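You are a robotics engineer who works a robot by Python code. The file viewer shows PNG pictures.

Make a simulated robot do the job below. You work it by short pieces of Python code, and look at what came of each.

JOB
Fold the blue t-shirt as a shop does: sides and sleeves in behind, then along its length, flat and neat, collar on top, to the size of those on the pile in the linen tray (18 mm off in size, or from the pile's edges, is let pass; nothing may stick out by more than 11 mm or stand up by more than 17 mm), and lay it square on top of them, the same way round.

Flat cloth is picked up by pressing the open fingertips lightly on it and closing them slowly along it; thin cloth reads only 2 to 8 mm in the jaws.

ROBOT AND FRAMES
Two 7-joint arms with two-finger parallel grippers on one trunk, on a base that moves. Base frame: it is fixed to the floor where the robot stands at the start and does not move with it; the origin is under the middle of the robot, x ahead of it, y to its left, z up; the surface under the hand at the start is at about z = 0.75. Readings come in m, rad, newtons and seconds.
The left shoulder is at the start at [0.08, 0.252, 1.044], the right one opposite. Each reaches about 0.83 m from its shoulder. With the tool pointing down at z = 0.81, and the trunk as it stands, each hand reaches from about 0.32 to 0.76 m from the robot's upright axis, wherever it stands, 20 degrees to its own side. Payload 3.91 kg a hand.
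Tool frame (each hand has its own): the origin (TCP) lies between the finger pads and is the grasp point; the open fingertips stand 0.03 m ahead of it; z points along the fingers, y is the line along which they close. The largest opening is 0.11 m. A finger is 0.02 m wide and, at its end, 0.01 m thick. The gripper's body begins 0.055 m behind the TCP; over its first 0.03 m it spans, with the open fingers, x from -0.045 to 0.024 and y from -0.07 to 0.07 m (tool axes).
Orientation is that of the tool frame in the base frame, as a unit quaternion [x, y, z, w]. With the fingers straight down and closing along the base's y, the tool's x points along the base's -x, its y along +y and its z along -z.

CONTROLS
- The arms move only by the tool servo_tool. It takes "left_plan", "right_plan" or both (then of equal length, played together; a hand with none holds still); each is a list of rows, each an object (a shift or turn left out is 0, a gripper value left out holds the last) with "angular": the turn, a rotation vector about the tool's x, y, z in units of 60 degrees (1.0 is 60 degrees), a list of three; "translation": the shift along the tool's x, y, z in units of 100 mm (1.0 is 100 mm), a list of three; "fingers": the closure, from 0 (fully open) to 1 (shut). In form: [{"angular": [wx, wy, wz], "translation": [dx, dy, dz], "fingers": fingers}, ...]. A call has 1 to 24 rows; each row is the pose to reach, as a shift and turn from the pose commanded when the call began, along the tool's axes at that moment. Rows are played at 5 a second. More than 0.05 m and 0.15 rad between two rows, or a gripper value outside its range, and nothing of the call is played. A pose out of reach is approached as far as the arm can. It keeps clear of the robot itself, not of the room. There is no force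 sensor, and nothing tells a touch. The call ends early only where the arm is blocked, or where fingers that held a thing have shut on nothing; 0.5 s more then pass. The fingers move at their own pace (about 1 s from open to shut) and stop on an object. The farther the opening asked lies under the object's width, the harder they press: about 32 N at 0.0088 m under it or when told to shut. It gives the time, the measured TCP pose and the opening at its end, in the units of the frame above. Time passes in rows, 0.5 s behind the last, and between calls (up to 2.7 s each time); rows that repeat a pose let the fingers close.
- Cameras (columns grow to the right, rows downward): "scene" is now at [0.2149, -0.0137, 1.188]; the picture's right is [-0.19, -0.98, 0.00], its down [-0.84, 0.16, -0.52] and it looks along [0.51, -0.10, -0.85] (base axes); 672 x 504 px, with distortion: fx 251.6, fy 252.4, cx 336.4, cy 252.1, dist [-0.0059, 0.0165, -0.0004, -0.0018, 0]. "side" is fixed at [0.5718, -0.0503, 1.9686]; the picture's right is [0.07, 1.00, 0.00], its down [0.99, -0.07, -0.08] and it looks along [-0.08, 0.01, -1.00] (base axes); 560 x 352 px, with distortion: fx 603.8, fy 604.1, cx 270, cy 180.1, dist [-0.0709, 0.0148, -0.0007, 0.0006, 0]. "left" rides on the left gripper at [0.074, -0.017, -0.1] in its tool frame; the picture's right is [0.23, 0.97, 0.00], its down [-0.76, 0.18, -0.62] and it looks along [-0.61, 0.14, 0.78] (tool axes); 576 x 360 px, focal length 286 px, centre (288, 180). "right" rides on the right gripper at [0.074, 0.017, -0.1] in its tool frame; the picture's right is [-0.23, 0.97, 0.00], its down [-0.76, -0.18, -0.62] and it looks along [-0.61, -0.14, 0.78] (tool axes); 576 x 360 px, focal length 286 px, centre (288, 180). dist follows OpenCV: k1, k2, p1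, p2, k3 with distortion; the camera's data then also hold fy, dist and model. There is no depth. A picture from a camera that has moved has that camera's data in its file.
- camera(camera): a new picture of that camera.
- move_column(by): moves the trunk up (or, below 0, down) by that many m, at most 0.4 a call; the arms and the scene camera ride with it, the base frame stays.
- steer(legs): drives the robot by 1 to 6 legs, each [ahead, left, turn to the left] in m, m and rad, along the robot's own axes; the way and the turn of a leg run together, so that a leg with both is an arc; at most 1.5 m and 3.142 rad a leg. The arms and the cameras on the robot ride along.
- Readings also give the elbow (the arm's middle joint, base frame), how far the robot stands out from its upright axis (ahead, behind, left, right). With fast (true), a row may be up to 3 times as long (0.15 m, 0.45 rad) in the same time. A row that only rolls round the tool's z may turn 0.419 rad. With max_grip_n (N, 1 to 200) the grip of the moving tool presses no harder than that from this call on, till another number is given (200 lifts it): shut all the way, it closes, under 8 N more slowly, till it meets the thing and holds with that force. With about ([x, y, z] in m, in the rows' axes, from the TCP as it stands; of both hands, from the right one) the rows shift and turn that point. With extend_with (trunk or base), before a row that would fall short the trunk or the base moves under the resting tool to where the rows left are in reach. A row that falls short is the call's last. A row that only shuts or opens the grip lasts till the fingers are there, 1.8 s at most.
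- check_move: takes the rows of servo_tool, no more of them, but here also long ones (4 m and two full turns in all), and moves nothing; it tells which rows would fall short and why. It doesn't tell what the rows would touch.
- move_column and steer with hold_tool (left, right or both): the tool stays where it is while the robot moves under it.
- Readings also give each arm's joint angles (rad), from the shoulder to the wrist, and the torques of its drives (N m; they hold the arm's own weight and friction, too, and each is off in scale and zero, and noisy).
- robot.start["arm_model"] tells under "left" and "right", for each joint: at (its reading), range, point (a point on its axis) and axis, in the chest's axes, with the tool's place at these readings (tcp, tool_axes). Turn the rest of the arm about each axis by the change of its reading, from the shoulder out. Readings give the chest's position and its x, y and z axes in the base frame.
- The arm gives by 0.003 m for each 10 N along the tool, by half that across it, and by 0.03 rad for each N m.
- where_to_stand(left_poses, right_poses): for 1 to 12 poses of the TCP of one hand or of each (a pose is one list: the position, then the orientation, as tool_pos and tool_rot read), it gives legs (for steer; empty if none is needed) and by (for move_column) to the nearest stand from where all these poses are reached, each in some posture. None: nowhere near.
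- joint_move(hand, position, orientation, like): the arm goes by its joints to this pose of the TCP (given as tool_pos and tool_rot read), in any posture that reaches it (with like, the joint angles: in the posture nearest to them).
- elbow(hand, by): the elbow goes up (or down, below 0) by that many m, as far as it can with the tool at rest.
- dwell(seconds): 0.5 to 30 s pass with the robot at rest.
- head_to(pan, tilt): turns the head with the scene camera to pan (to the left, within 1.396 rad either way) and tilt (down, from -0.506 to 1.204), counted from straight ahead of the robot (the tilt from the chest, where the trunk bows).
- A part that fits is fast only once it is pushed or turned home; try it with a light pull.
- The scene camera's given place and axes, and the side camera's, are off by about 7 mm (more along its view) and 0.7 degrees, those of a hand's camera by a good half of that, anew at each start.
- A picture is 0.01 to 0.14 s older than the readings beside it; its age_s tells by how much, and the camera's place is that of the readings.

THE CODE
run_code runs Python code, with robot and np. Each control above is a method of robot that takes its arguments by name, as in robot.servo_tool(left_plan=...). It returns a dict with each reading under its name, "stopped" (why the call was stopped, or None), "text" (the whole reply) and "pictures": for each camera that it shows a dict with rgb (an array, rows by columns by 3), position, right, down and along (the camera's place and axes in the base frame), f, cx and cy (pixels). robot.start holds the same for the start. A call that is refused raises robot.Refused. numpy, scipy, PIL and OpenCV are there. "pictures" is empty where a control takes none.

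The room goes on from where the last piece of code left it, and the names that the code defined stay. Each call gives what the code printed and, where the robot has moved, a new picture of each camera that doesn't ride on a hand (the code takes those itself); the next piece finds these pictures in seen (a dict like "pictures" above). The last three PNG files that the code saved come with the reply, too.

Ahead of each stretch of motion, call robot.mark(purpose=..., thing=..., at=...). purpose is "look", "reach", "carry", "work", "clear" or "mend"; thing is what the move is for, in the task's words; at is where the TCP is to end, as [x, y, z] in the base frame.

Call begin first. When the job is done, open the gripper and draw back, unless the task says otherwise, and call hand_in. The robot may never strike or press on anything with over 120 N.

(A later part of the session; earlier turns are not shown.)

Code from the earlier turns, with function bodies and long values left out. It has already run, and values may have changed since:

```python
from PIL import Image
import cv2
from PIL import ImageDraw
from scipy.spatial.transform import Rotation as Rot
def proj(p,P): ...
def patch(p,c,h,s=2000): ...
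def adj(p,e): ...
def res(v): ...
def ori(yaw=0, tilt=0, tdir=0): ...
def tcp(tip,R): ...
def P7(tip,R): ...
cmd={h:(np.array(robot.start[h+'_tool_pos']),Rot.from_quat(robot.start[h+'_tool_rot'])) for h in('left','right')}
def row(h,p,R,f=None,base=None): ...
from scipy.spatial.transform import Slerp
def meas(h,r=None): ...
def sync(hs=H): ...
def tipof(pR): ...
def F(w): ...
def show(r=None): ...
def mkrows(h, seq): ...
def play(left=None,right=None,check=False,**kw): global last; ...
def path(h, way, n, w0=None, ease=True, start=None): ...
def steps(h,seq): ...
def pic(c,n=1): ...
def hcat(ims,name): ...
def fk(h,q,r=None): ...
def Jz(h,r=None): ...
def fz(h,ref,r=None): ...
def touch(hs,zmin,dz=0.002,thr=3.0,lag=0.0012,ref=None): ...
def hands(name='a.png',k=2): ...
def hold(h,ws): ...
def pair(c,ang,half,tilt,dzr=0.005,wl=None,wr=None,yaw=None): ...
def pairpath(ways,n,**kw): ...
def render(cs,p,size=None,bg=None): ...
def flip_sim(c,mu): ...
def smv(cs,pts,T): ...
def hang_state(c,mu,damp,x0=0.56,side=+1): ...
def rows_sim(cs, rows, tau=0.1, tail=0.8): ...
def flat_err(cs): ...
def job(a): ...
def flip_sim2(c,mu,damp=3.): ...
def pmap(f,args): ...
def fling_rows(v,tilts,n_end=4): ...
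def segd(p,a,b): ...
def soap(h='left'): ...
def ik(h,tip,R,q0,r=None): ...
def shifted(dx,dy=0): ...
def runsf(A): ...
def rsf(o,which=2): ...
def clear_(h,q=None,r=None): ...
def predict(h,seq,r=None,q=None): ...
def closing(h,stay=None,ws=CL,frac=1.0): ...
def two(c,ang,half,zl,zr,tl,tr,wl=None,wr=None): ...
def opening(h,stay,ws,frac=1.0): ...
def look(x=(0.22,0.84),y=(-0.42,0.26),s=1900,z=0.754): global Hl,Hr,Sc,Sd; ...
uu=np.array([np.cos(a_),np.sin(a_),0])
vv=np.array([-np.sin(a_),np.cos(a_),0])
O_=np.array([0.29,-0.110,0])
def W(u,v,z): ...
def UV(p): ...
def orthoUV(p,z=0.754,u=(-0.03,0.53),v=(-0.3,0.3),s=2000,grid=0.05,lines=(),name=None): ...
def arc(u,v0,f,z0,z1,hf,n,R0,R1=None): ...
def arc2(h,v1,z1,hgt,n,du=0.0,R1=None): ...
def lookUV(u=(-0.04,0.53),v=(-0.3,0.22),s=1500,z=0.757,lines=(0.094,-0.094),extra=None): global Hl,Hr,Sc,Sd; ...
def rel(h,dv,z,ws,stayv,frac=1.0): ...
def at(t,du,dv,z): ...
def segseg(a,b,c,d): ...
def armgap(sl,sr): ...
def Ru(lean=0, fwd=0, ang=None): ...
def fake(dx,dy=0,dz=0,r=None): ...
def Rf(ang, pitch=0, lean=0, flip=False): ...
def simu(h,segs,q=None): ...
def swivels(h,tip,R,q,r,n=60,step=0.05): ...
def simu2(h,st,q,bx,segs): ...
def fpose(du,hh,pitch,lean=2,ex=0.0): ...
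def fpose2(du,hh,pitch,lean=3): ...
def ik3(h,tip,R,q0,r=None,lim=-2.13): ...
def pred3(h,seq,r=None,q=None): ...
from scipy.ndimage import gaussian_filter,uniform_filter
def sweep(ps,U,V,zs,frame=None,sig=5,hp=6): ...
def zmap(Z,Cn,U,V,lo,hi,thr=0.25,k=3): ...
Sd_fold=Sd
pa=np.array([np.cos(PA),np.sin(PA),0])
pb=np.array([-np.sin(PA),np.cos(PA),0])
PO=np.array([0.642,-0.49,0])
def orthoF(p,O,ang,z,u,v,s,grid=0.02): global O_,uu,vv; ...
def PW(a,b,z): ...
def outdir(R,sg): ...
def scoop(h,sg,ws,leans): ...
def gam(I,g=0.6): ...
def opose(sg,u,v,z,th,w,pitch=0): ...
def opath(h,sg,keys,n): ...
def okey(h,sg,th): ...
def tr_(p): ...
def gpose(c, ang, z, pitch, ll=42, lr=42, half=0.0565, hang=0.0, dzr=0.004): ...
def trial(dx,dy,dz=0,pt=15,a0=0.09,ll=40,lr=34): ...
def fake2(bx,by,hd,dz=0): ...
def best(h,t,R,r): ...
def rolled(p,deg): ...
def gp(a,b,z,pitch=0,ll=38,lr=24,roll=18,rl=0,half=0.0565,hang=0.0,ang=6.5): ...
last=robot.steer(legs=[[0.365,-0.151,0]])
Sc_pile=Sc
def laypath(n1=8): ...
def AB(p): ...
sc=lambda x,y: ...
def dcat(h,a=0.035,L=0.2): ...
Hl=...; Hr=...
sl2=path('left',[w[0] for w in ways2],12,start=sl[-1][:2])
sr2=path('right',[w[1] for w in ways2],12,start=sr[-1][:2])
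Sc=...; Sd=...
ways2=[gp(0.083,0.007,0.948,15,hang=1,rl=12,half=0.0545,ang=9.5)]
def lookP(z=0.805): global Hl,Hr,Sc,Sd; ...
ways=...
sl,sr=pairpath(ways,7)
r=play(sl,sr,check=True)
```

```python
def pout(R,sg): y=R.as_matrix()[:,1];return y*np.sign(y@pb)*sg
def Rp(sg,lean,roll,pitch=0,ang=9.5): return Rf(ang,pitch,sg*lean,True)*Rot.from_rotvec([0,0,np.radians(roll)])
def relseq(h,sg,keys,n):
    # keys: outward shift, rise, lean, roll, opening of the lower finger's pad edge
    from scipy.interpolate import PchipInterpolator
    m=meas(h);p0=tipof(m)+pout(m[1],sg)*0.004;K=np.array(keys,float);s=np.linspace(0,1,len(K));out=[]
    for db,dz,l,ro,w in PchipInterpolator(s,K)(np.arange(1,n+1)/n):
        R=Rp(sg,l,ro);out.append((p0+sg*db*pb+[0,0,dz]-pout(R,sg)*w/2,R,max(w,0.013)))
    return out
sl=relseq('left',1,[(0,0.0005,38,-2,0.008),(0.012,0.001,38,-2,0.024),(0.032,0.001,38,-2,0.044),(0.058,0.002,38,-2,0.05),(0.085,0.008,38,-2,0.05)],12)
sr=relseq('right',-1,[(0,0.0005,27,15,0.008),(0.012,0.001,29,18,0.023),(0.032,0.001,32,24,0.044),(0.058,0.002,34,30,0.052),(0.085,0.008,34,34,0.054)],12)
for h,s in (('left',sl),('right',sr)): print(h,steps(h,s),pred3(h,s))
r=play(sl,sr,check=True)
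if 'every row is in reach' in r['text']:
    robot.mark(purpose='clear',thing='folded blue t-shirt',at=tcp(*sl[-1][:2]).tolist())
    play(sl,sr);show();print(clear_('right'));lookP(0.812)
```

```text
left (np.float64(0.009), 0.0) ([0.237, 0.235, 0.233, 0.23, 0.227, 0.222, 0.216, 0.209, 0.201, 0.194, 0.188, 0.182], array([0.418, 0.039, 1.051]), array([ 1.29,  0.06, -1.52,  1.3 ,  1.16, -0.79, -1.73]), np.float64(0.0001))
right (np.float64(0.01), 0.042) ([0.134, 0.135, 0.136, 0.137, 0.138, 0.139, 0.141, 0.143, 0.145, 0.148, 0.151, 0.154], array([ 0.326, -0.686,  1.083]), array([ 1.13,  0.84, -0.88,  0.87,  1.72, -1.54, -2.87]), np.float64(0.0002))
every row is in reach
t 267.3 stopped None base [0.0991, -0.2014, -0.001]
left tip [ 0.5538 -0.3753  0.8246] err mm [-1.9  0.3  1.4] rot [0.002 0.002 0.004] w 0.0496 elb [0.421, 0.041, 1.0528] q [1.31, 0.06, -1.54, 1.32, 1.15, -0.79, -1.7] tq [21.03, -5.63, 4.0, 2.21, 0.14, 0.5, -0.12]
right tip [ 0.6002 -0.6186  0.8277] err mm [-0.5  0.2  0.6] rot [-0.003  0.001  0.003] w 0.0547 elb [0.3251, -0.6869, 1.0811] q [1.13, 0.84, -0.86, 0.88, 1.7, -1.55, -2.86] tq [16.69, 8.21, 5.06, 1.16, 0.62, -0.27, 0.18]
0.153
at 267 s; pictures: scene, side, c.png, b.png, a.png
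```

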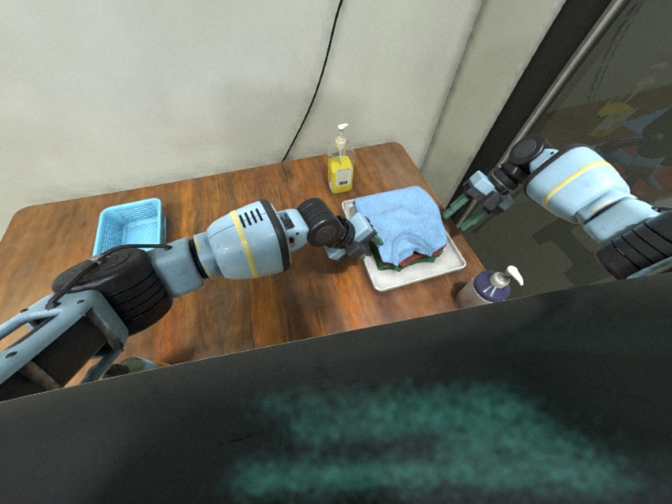

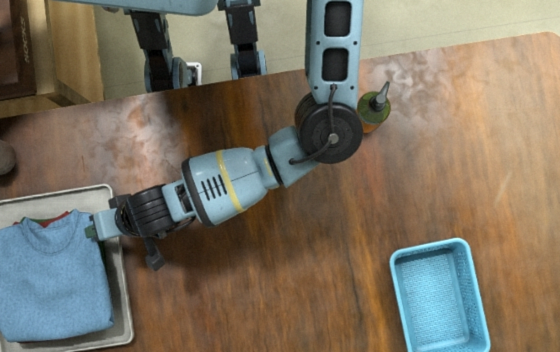

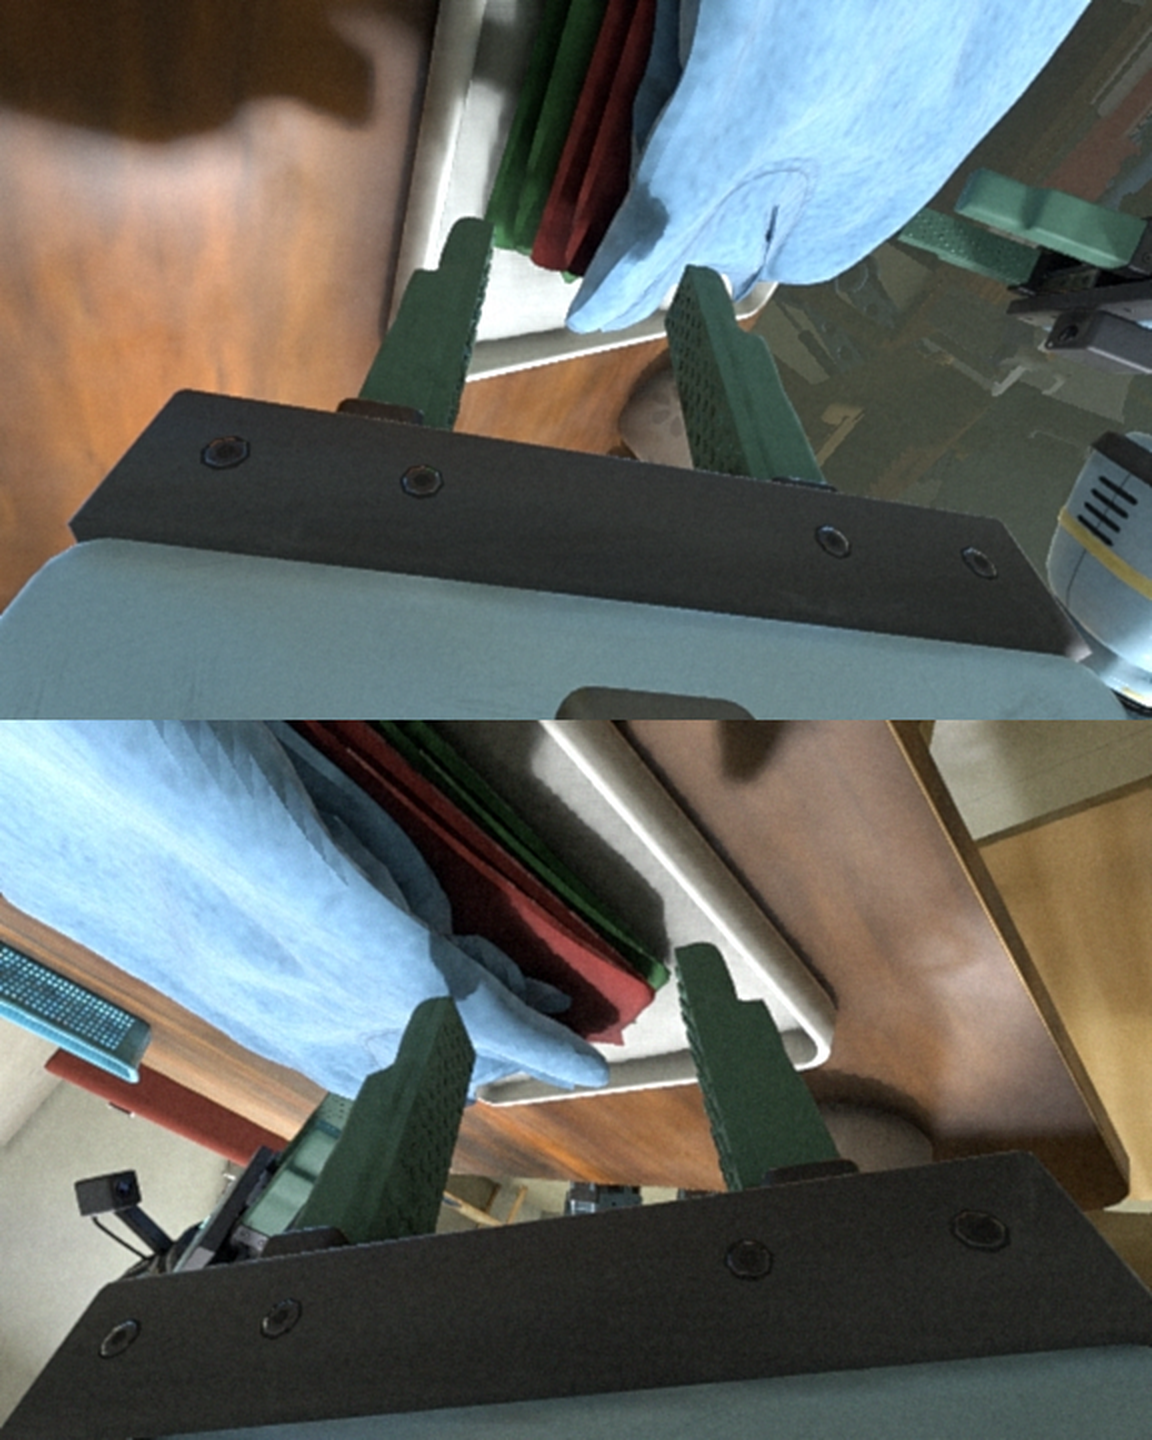

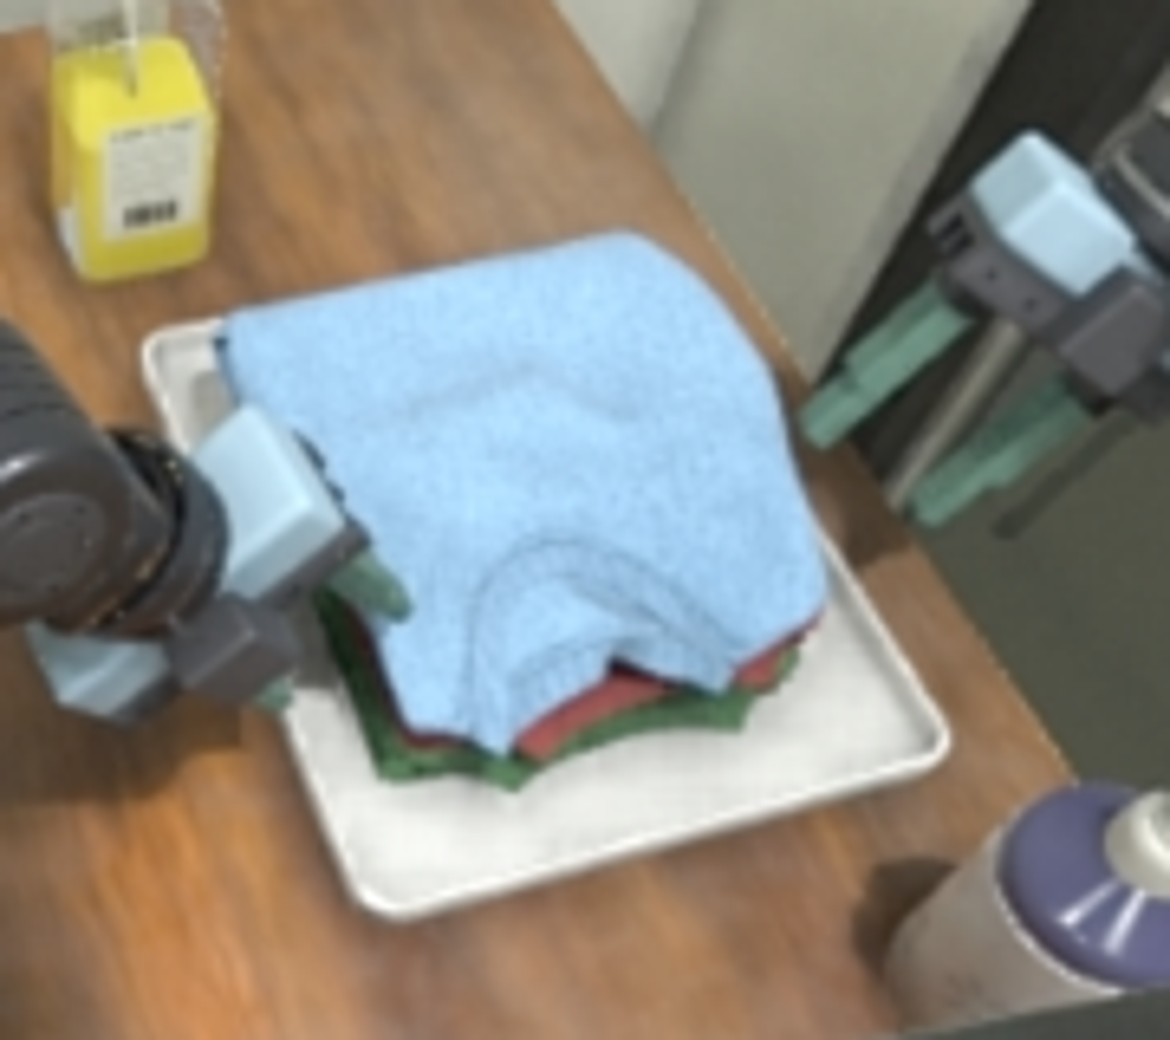

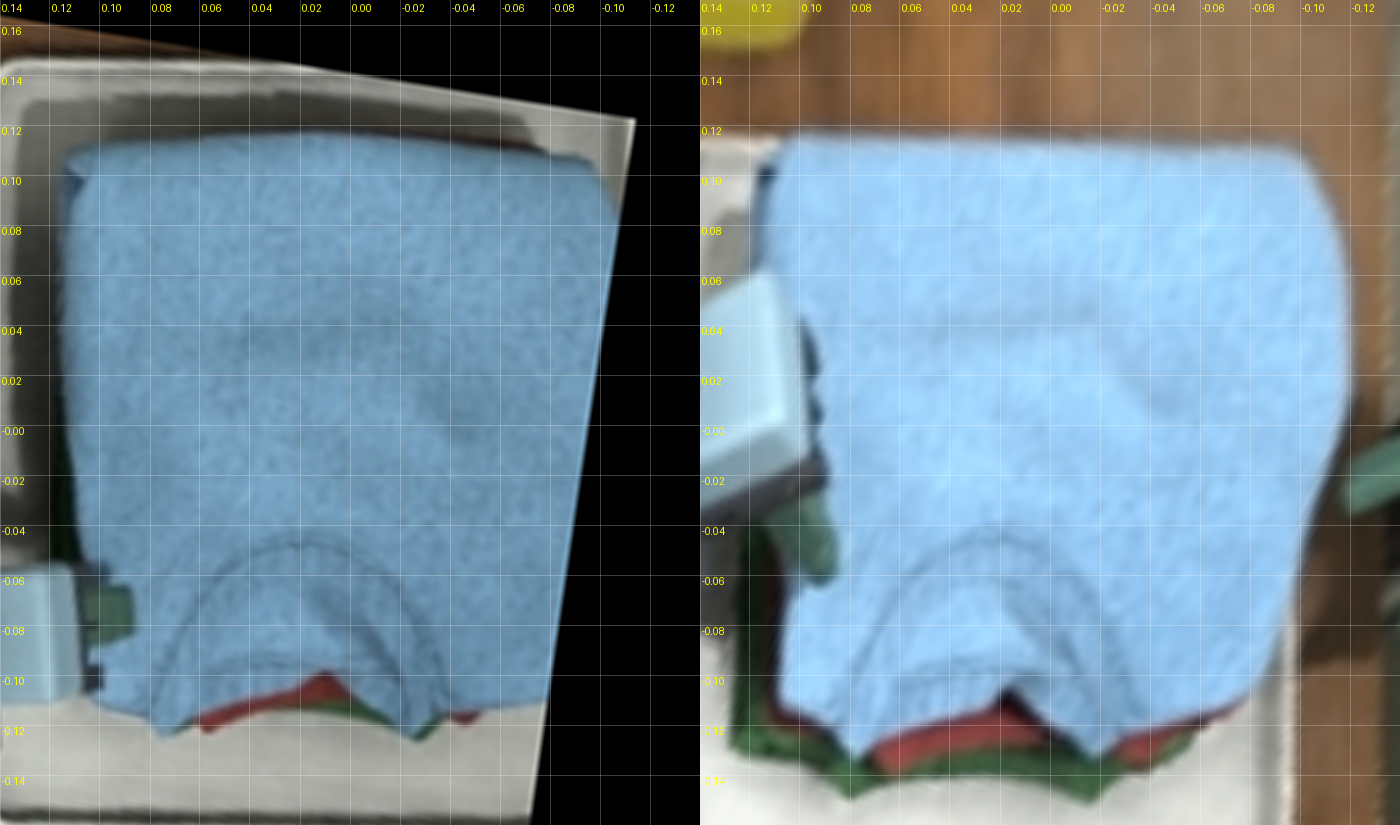

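```python
lookP(0.812)
print(Hl['position'],Hr['position'],Sc['position'],Sd['position'])
```

```text
[ 0.61161288 -0.26428618  0.92090637] [ 0.66819678 -0.72299717  0.89799965] [ 0.23544434 -0.21747096  1.37712632] [ 0.57251812 -0.0510957   1.9723729 ]
at 267 s; pictures: c.png, b.png, a.png
```

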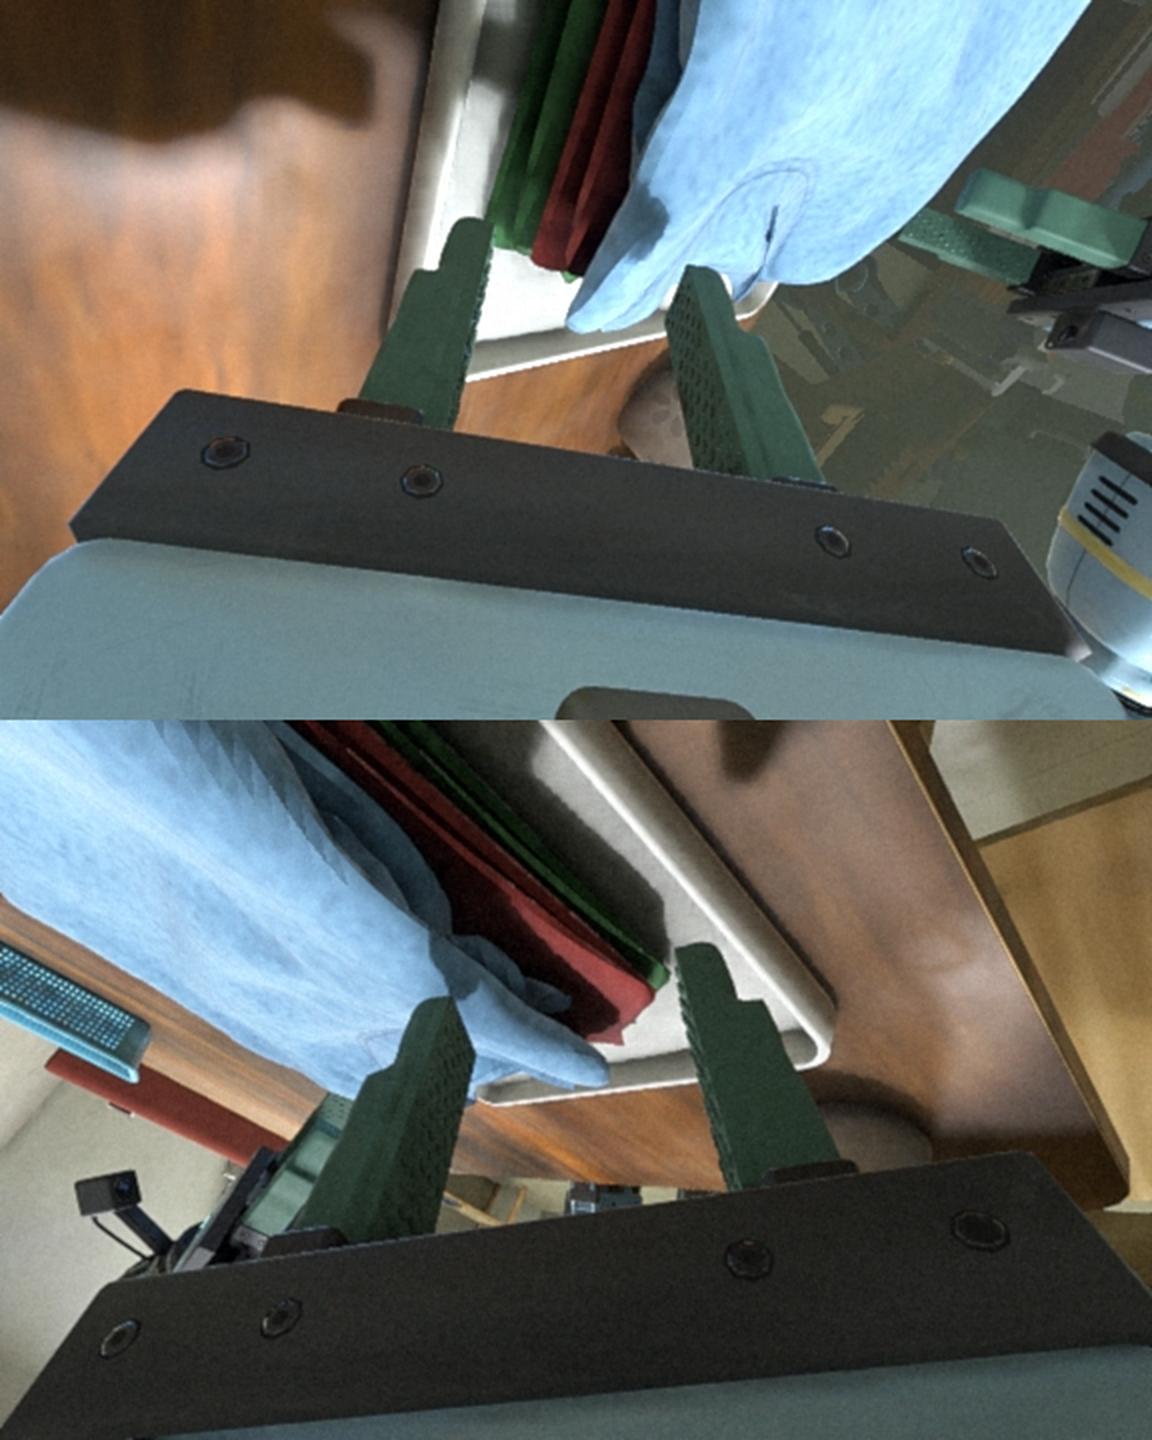

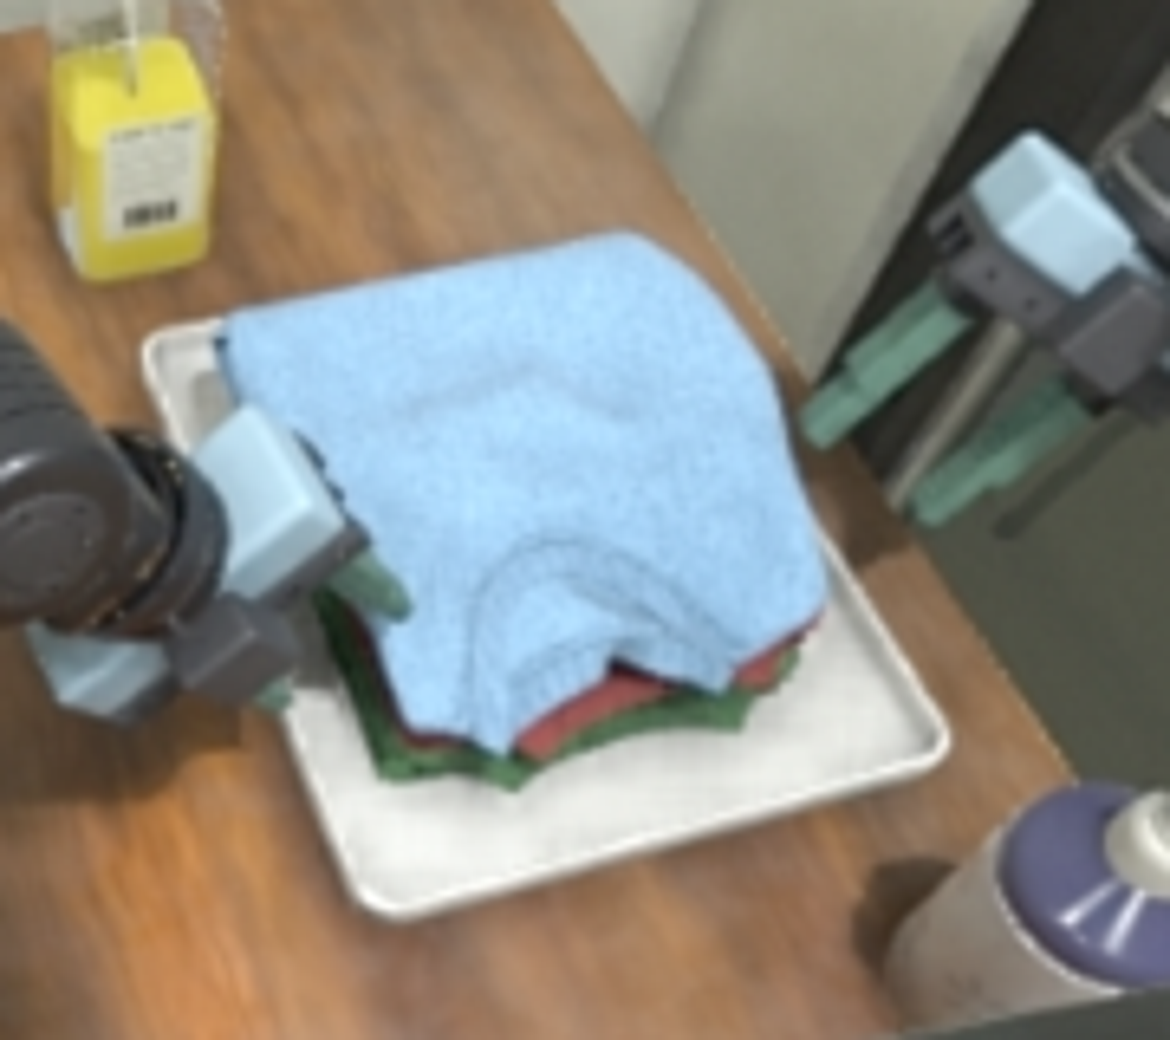

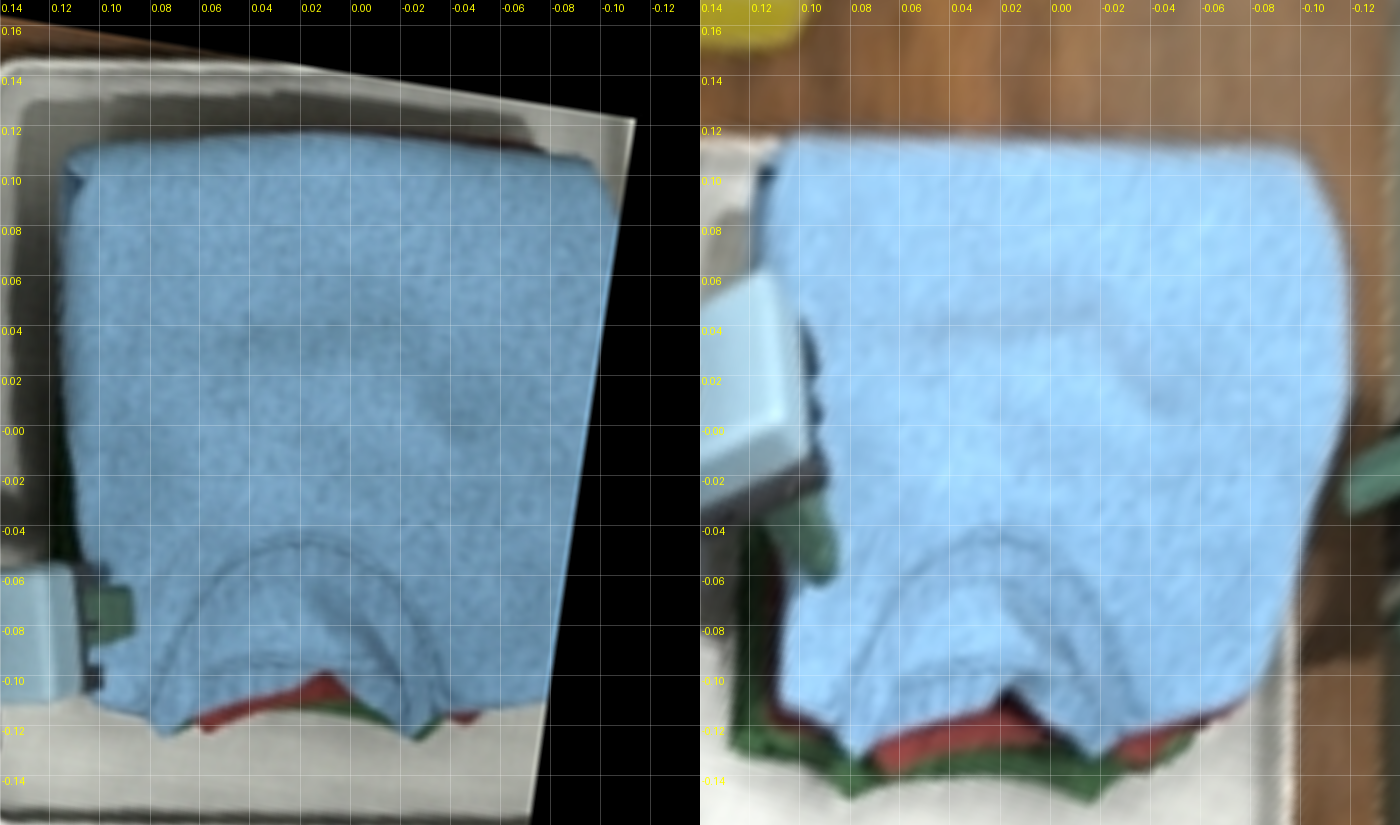

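```python
Hl=pic('left',4);Hr=pic('right',4)
Image.fromarray(gam(Hr['rgb'][0:220,100:400],0.6)).resize((1500,1100),Image.BICUBIC).save('b.png')
Image.fromarray(gam(Hl['rgb'][0:200,200:576],0.7)).resize((1504,800),Image.BICUBIC).save('c.png')
import matplotlib
print('mpl ok')
```

```text
Traceback (most recent call last):
  File "code126", line 4, in <module>
    import matplotlib
ModuleNotFoundError: No module named 'matplotlib'
at 267 s; pictures: b.png, c.png
```

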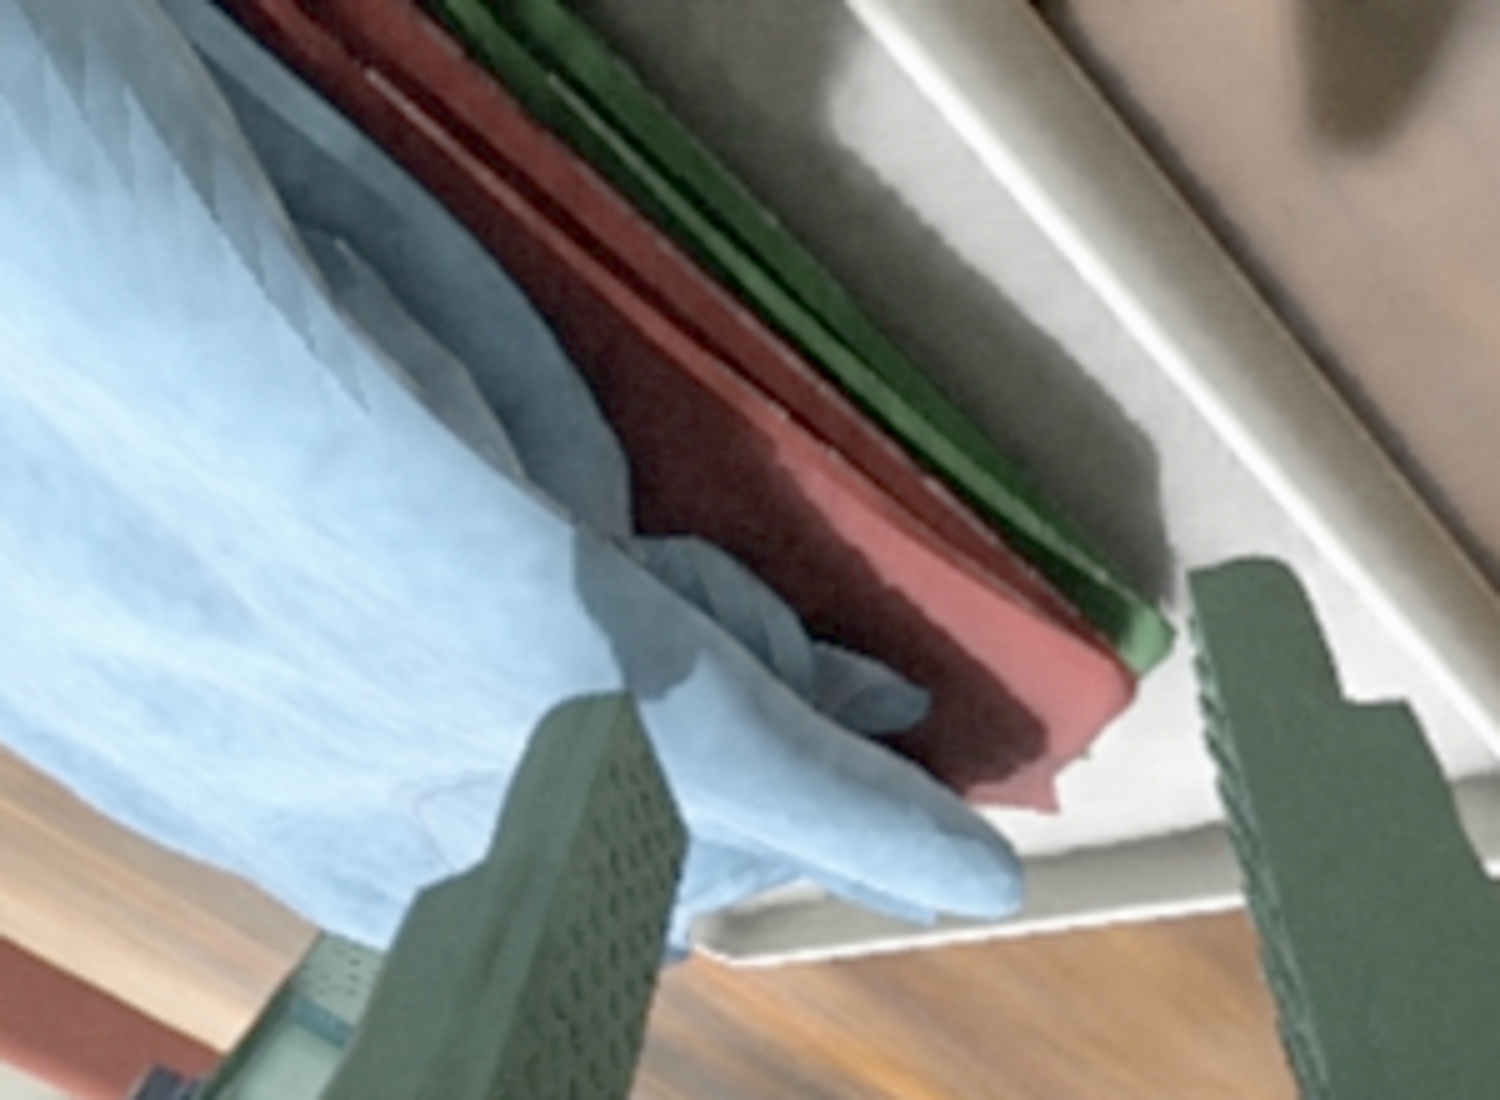

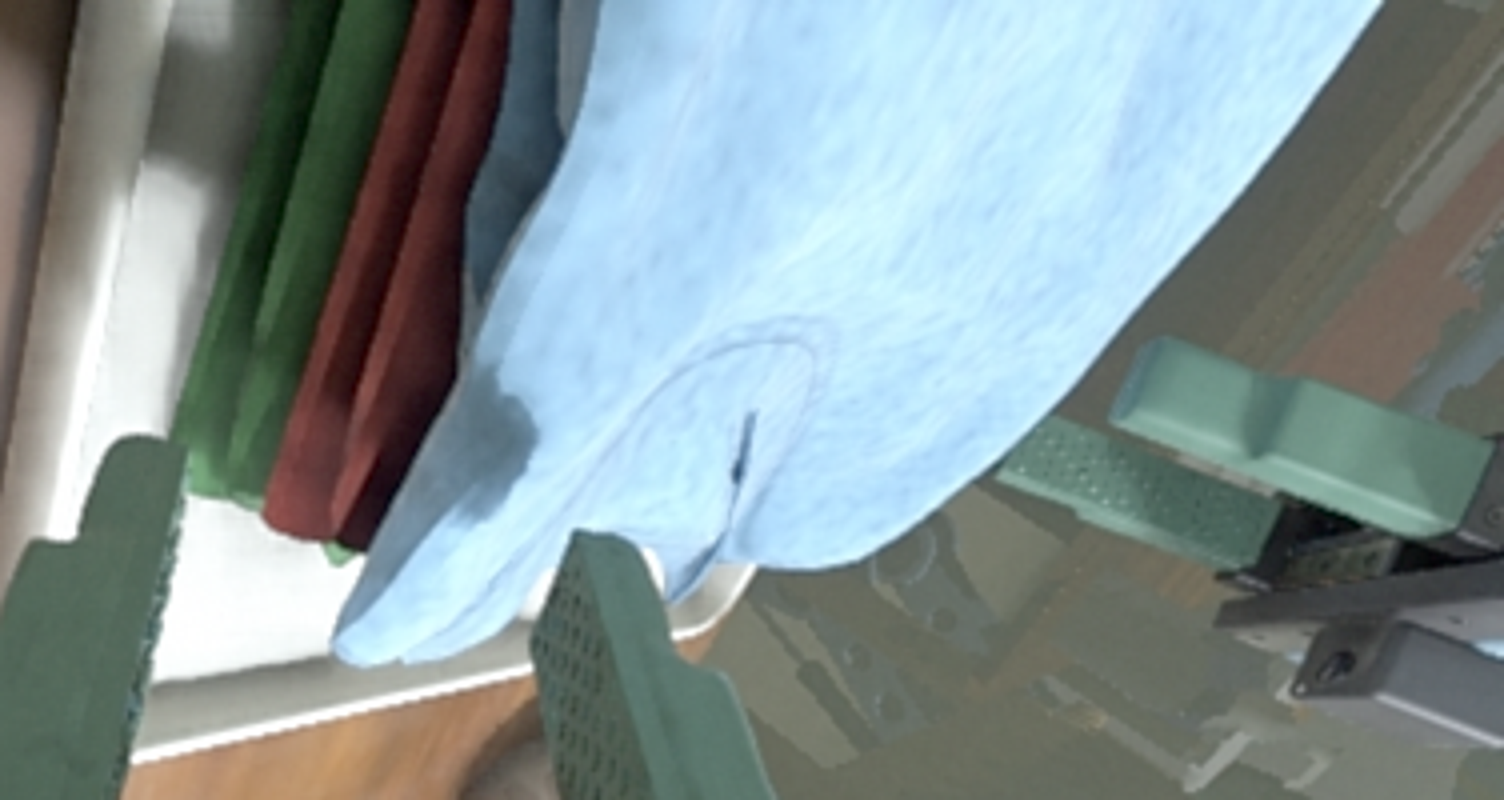

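```python
def bluemask(p):
    I=gaussian_filter(np.asarray(p['rgb']).astype(np.float32),(0.5,0.5,0))
    return ((I[...,2]-I[...,0])/(I[...,2]+I[...,0]+20)>0.09)&(I[...,2]>I[...,1]*1.02)
def xsec(ps,a,br=(0.15,-0.15),zr=(0.87,0.76),s=4000,axis='a',tops=None):
    B=np.linspace(br[0],br[1],int(abs(br[1]-br[0])*s));Z=np.linspace(zr[0],zr[1],int(abs(zr[1]-zr[0])*s))
    ZZ,BB=np.meshgrid(Z,B,indexing='ij')
    P=(PO+a*pa+BB[...,None]*pb if axis=='a' else PO+a*pb+BB[...,None]*pa)+ZZ[...,None]*np.array([0,0,1.])
    I=np.full(ZZ.shape+(3,),30,np.uint8);cols=[(255,80,80),(80,255,80),(90,160,255),(255,255,0),(255,0,255),(0,255,255)];hull=np.ones(ZZ.shape,bool)
    cs=[]
    for p,c in zip(ps,cols):
        m=bluemask(p).astype(np.float32);uv=proj(p,P).astype(np.float32)
        M=cv2.remap(m,uv[...,0],uv[...,1],cv2.INTER_LINEAR,borderMode=cv2.BORDER_CONSTANT,borderValue=1)>0.5
        hull&=M;cs.append((M,c))
    I[hull]=(70,70,100)
    for M,c in cs:
        e=M^(cv2.erode(M.astype(np.uint8),np.ones((3,3)))>0);I[e]=c
    I=Image.fromarray(I);d=ImageDraw.Draw(I)
    for b in np.arange(-0.16,0.161,0.02):
        x=(b-br[0])/(br[1]-br[0])*len(B);d.line([(x,0),(x,len(Z))],fill=(90,90,90));d.text((x+2,0),'%.2f'%b,fill=(255,255,255))
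    for z in np.arange(0.76,0.871,0.01):
        y=(z-zr[0])/(zr[1]-zr[0])*len(Z);d.line([(0,y),(len(B),y)],fill=(70,70,70));d.text((0,y),'%.2f'%z,fill=(255,255,255))
    d.text((len(B)//2,15),'%s=%.3f'%(axis,a),fill=(255,255,0))
    return np.array(I)
print(AB(Hl['position']),AB(Hr['position']),AB(Sc['position']),AB(Sd['position']))
ps=[Hl,Hr,Sc,Sd]
Image.fromarray(np.vstack([xsec(ps,a,zr=(0.86,0.78)) for a in (0.09,0.06,0.03,0.0)])).save('a.png')
Image.fromarray(np.vstack([xsec(ps,a,zr=(0.86,0.78)) for a in (-0.03,-0.06,-0.085,-0.1)])).save('b.png')
```

```text
[-0.0046  0.2277] [-0.0003 -0.2345] [-0.3731  0.3168] [-0.0193  0.4439]
at 267 s; pictures: a.png, b.png
```

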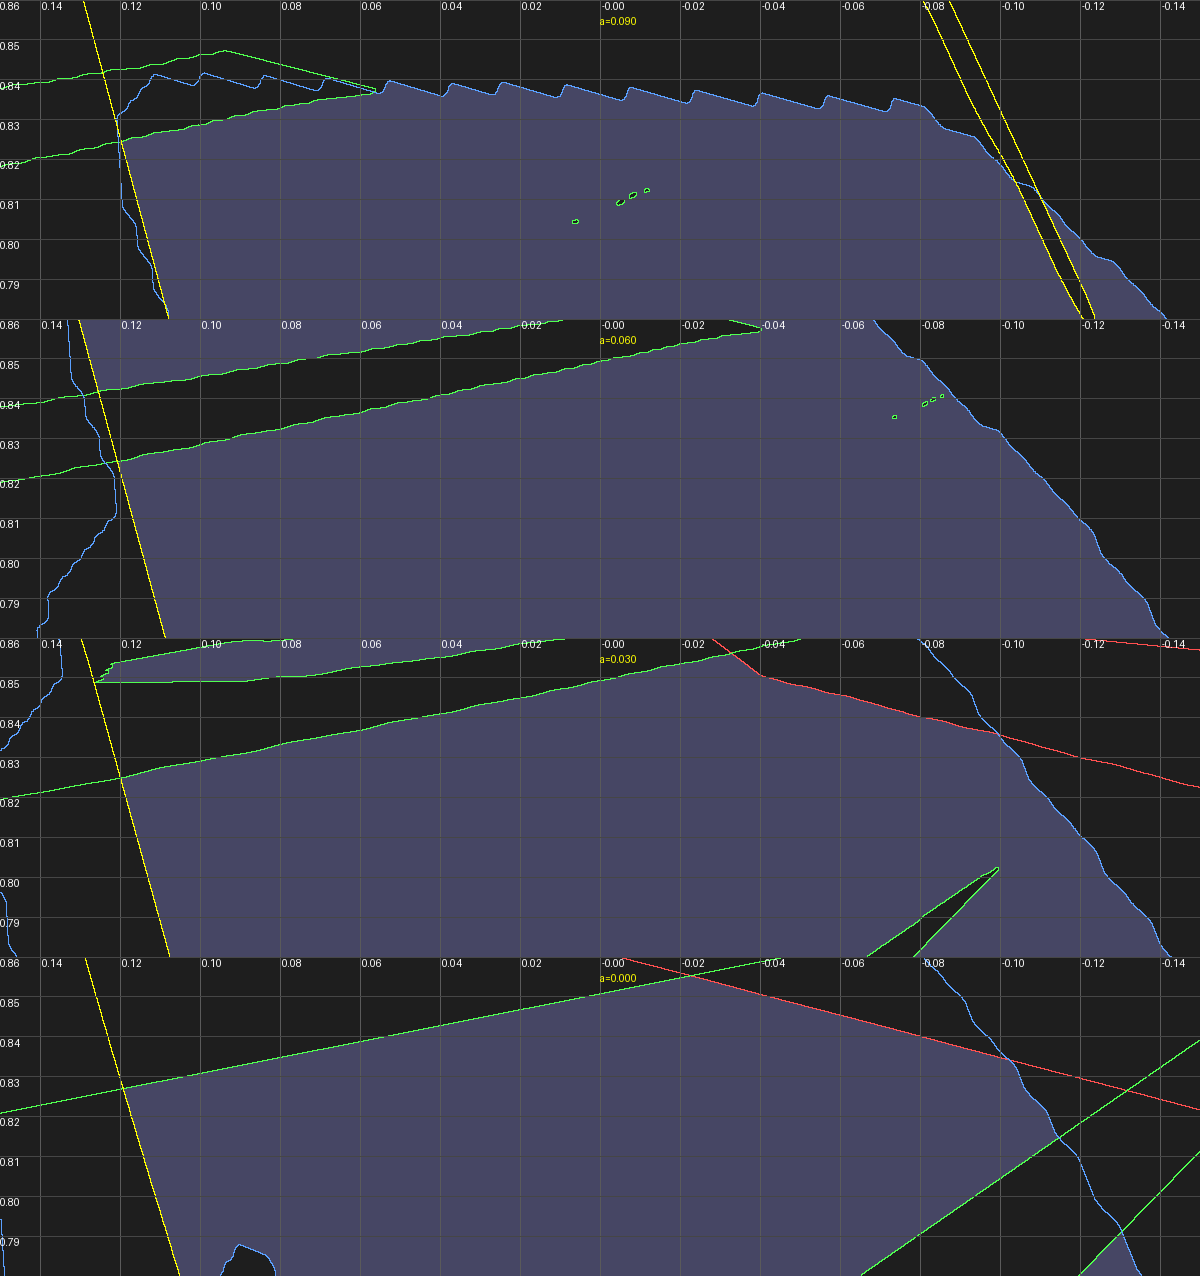

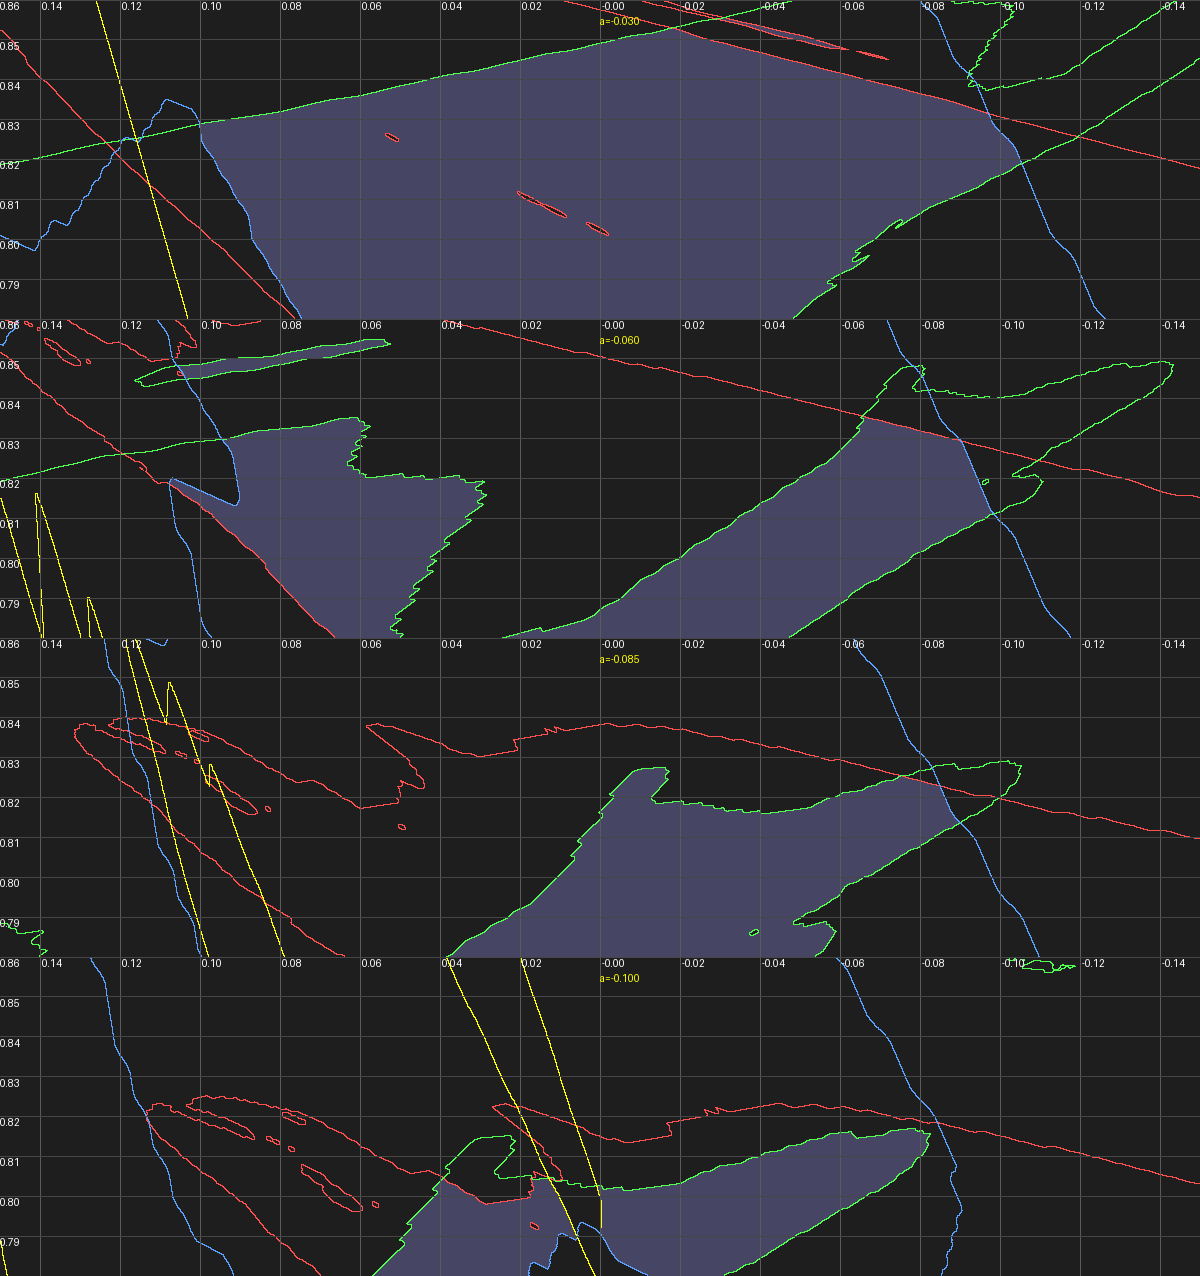

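```python
print(O_,uu,vv)
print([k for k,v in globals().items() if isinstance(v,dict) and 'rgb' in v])
A=orthoUV(Sd_fold,0.778,(-0.1,0.4),(-0.16,0.16),2000,0.02)
B=orthoF(Sd_fold,PO,6.5,0.785,(-0.16,0.17),(-0.14,0.14),2500)
C=orthoF(Sc_pile,PO,6.5,0.785,(-0.16,0.17),(-0.14,0.14),2500)
hcat([B,C],'a.png')
hcat([A],'b.png')
```

```text
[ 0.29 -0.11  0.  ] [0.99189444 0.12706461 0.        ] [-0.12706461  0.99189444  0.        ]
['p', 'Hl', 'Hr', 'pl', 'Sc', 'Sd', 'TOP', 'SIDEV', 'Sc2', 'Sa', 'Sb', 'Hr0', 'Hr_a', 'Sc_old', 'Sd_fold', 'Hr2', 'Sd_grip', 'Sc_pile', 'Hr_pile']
at 267 s; pictures: a.png, b.png
```

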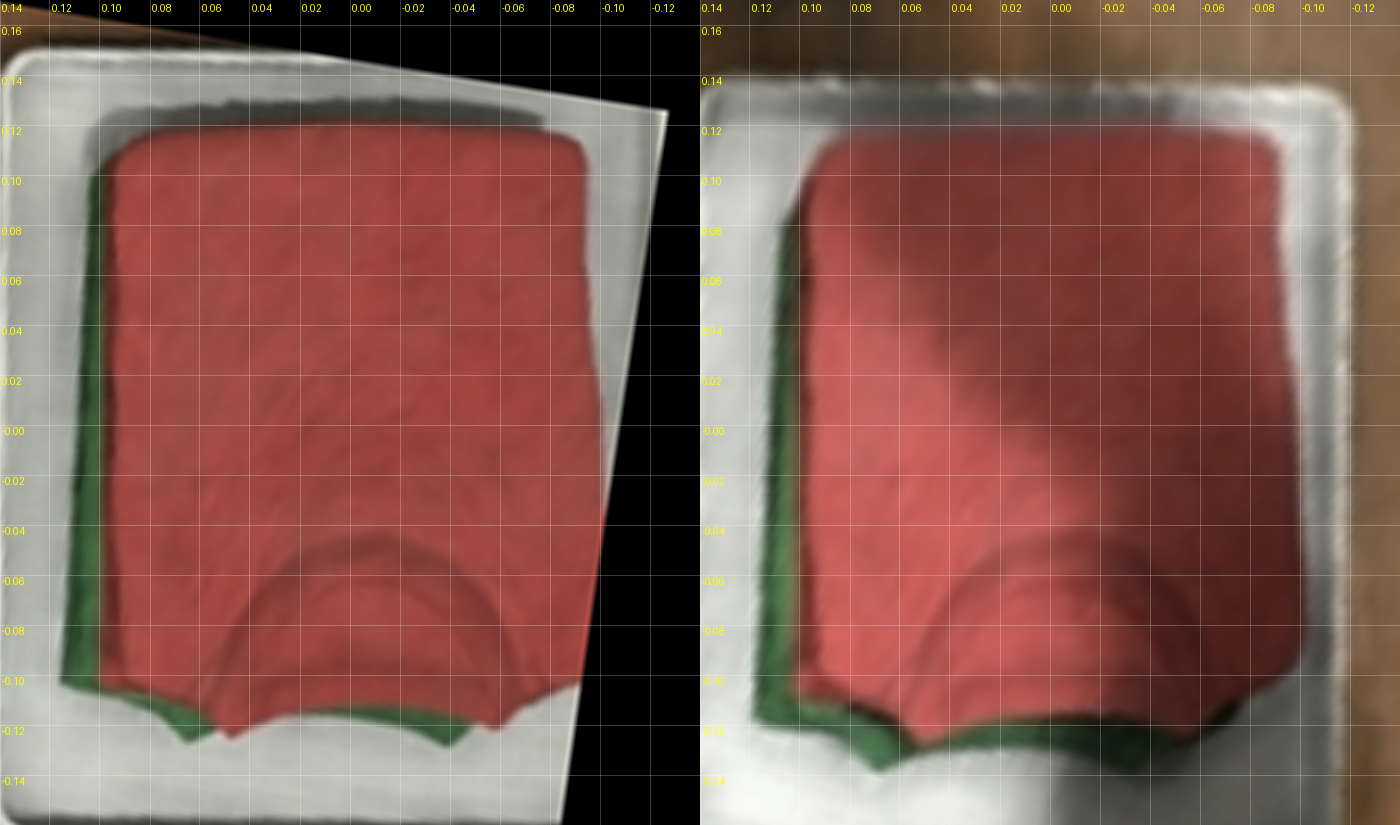

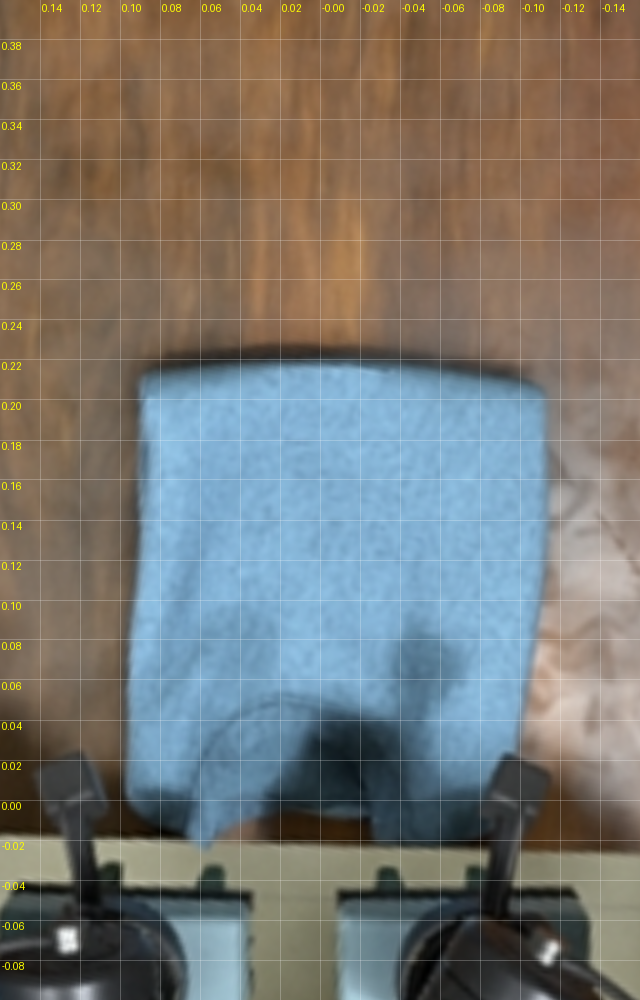

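```python
print(np.round(last['left_joint angles'],2),np.round(last['right_joint angles'],2))
def Rq(ang,pitch,lean,roll):  # yaw about the vertical first, then tilts in the pile frame
    return Rf(6.5,pitch,lean,True)*Rot.from_rotvec([0,0,np.radians(roll)])
for h,sg in (('left',1),('right',-1)):
  for pitch,lean in ((15,10),(10,0),(20,15)):
    R1=Rq(6.5,pitch,sg*lean,-sg*45);R2=Rq(6.5,0,sg*lean,-sg*90)
    s=path(h,[(PW(-0.03,sg*0.135,0.87),Slerp([0,1],Rot.concatenate([cmd[h][1],R1]))(0.5),None),(PW(0.03,sg*0.12,0.885),R1,None),(PW(0.035,sg*0.135,0.83),R2,None)],16)
    c,e,q,em=pred3(h,s);print(h,pitch,lean,min(c),e,q,em)
    p=tcp(PW(0.03,sg*0.12,0.885),R1)+R1.apply([0.074,-sg*0.017,-0.1]);print('  cam',AB(p),p[2].round(3))
```

```text
[ 1.31  0.06 -1.54  1.32  1.15 -0.79 -1.7 ] [ 1.13  0.84 -0.86  0.88  1.7  -1.55 -2.86]
left 15 10 0.189 [ 0.413 -0.108  1.132] [ 1.51 -0.4  -1.41  0.03  1.39 -1.17 -0.97] 0.161
  cam [0.0387 0.2059] 1.008
left 10 0 0.191 [ 0.427 -0.078  1.131] [ 1.56 -0.3  -1.74  0.68  1.5  -1.25 -0.44] 0.4818
  cam [0.0471 0.1843] 1.02
left 20 15 0.187 [ 0.412 -0.107  1.128] [ 1.49 -0.4  -1.29  0.15  1.29 -1.15 -0.87] 0.1227
  cam [0.0306 0.2158] 1.001
right 15 10 0.161 [ 0.395 -0.622  1.103] [ 1.36  0.6  -0.97  0.66  1.27 -1.46 -1.74] 0.0
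  cam [ 0.0387 -0.2059] 1.008
right 10 0 0.161 [ 0.387 -0.629  1.096] [ 1.33  0.63 -1.    0.84  1.11 -1.47 -1.57] 0.0
  cam [ 0.0471 -0.1843] 1.02
right 20 15 0.162 [ 0.404 -0.611  1.109] [ 1.39  0.56 -0.96  0.51  1.34 -1.47 -1.85] 0.0001
  cam [ 0.0306 -0.2158] 1.001
at 267 s; pictures: none, as the robot has not moved
```

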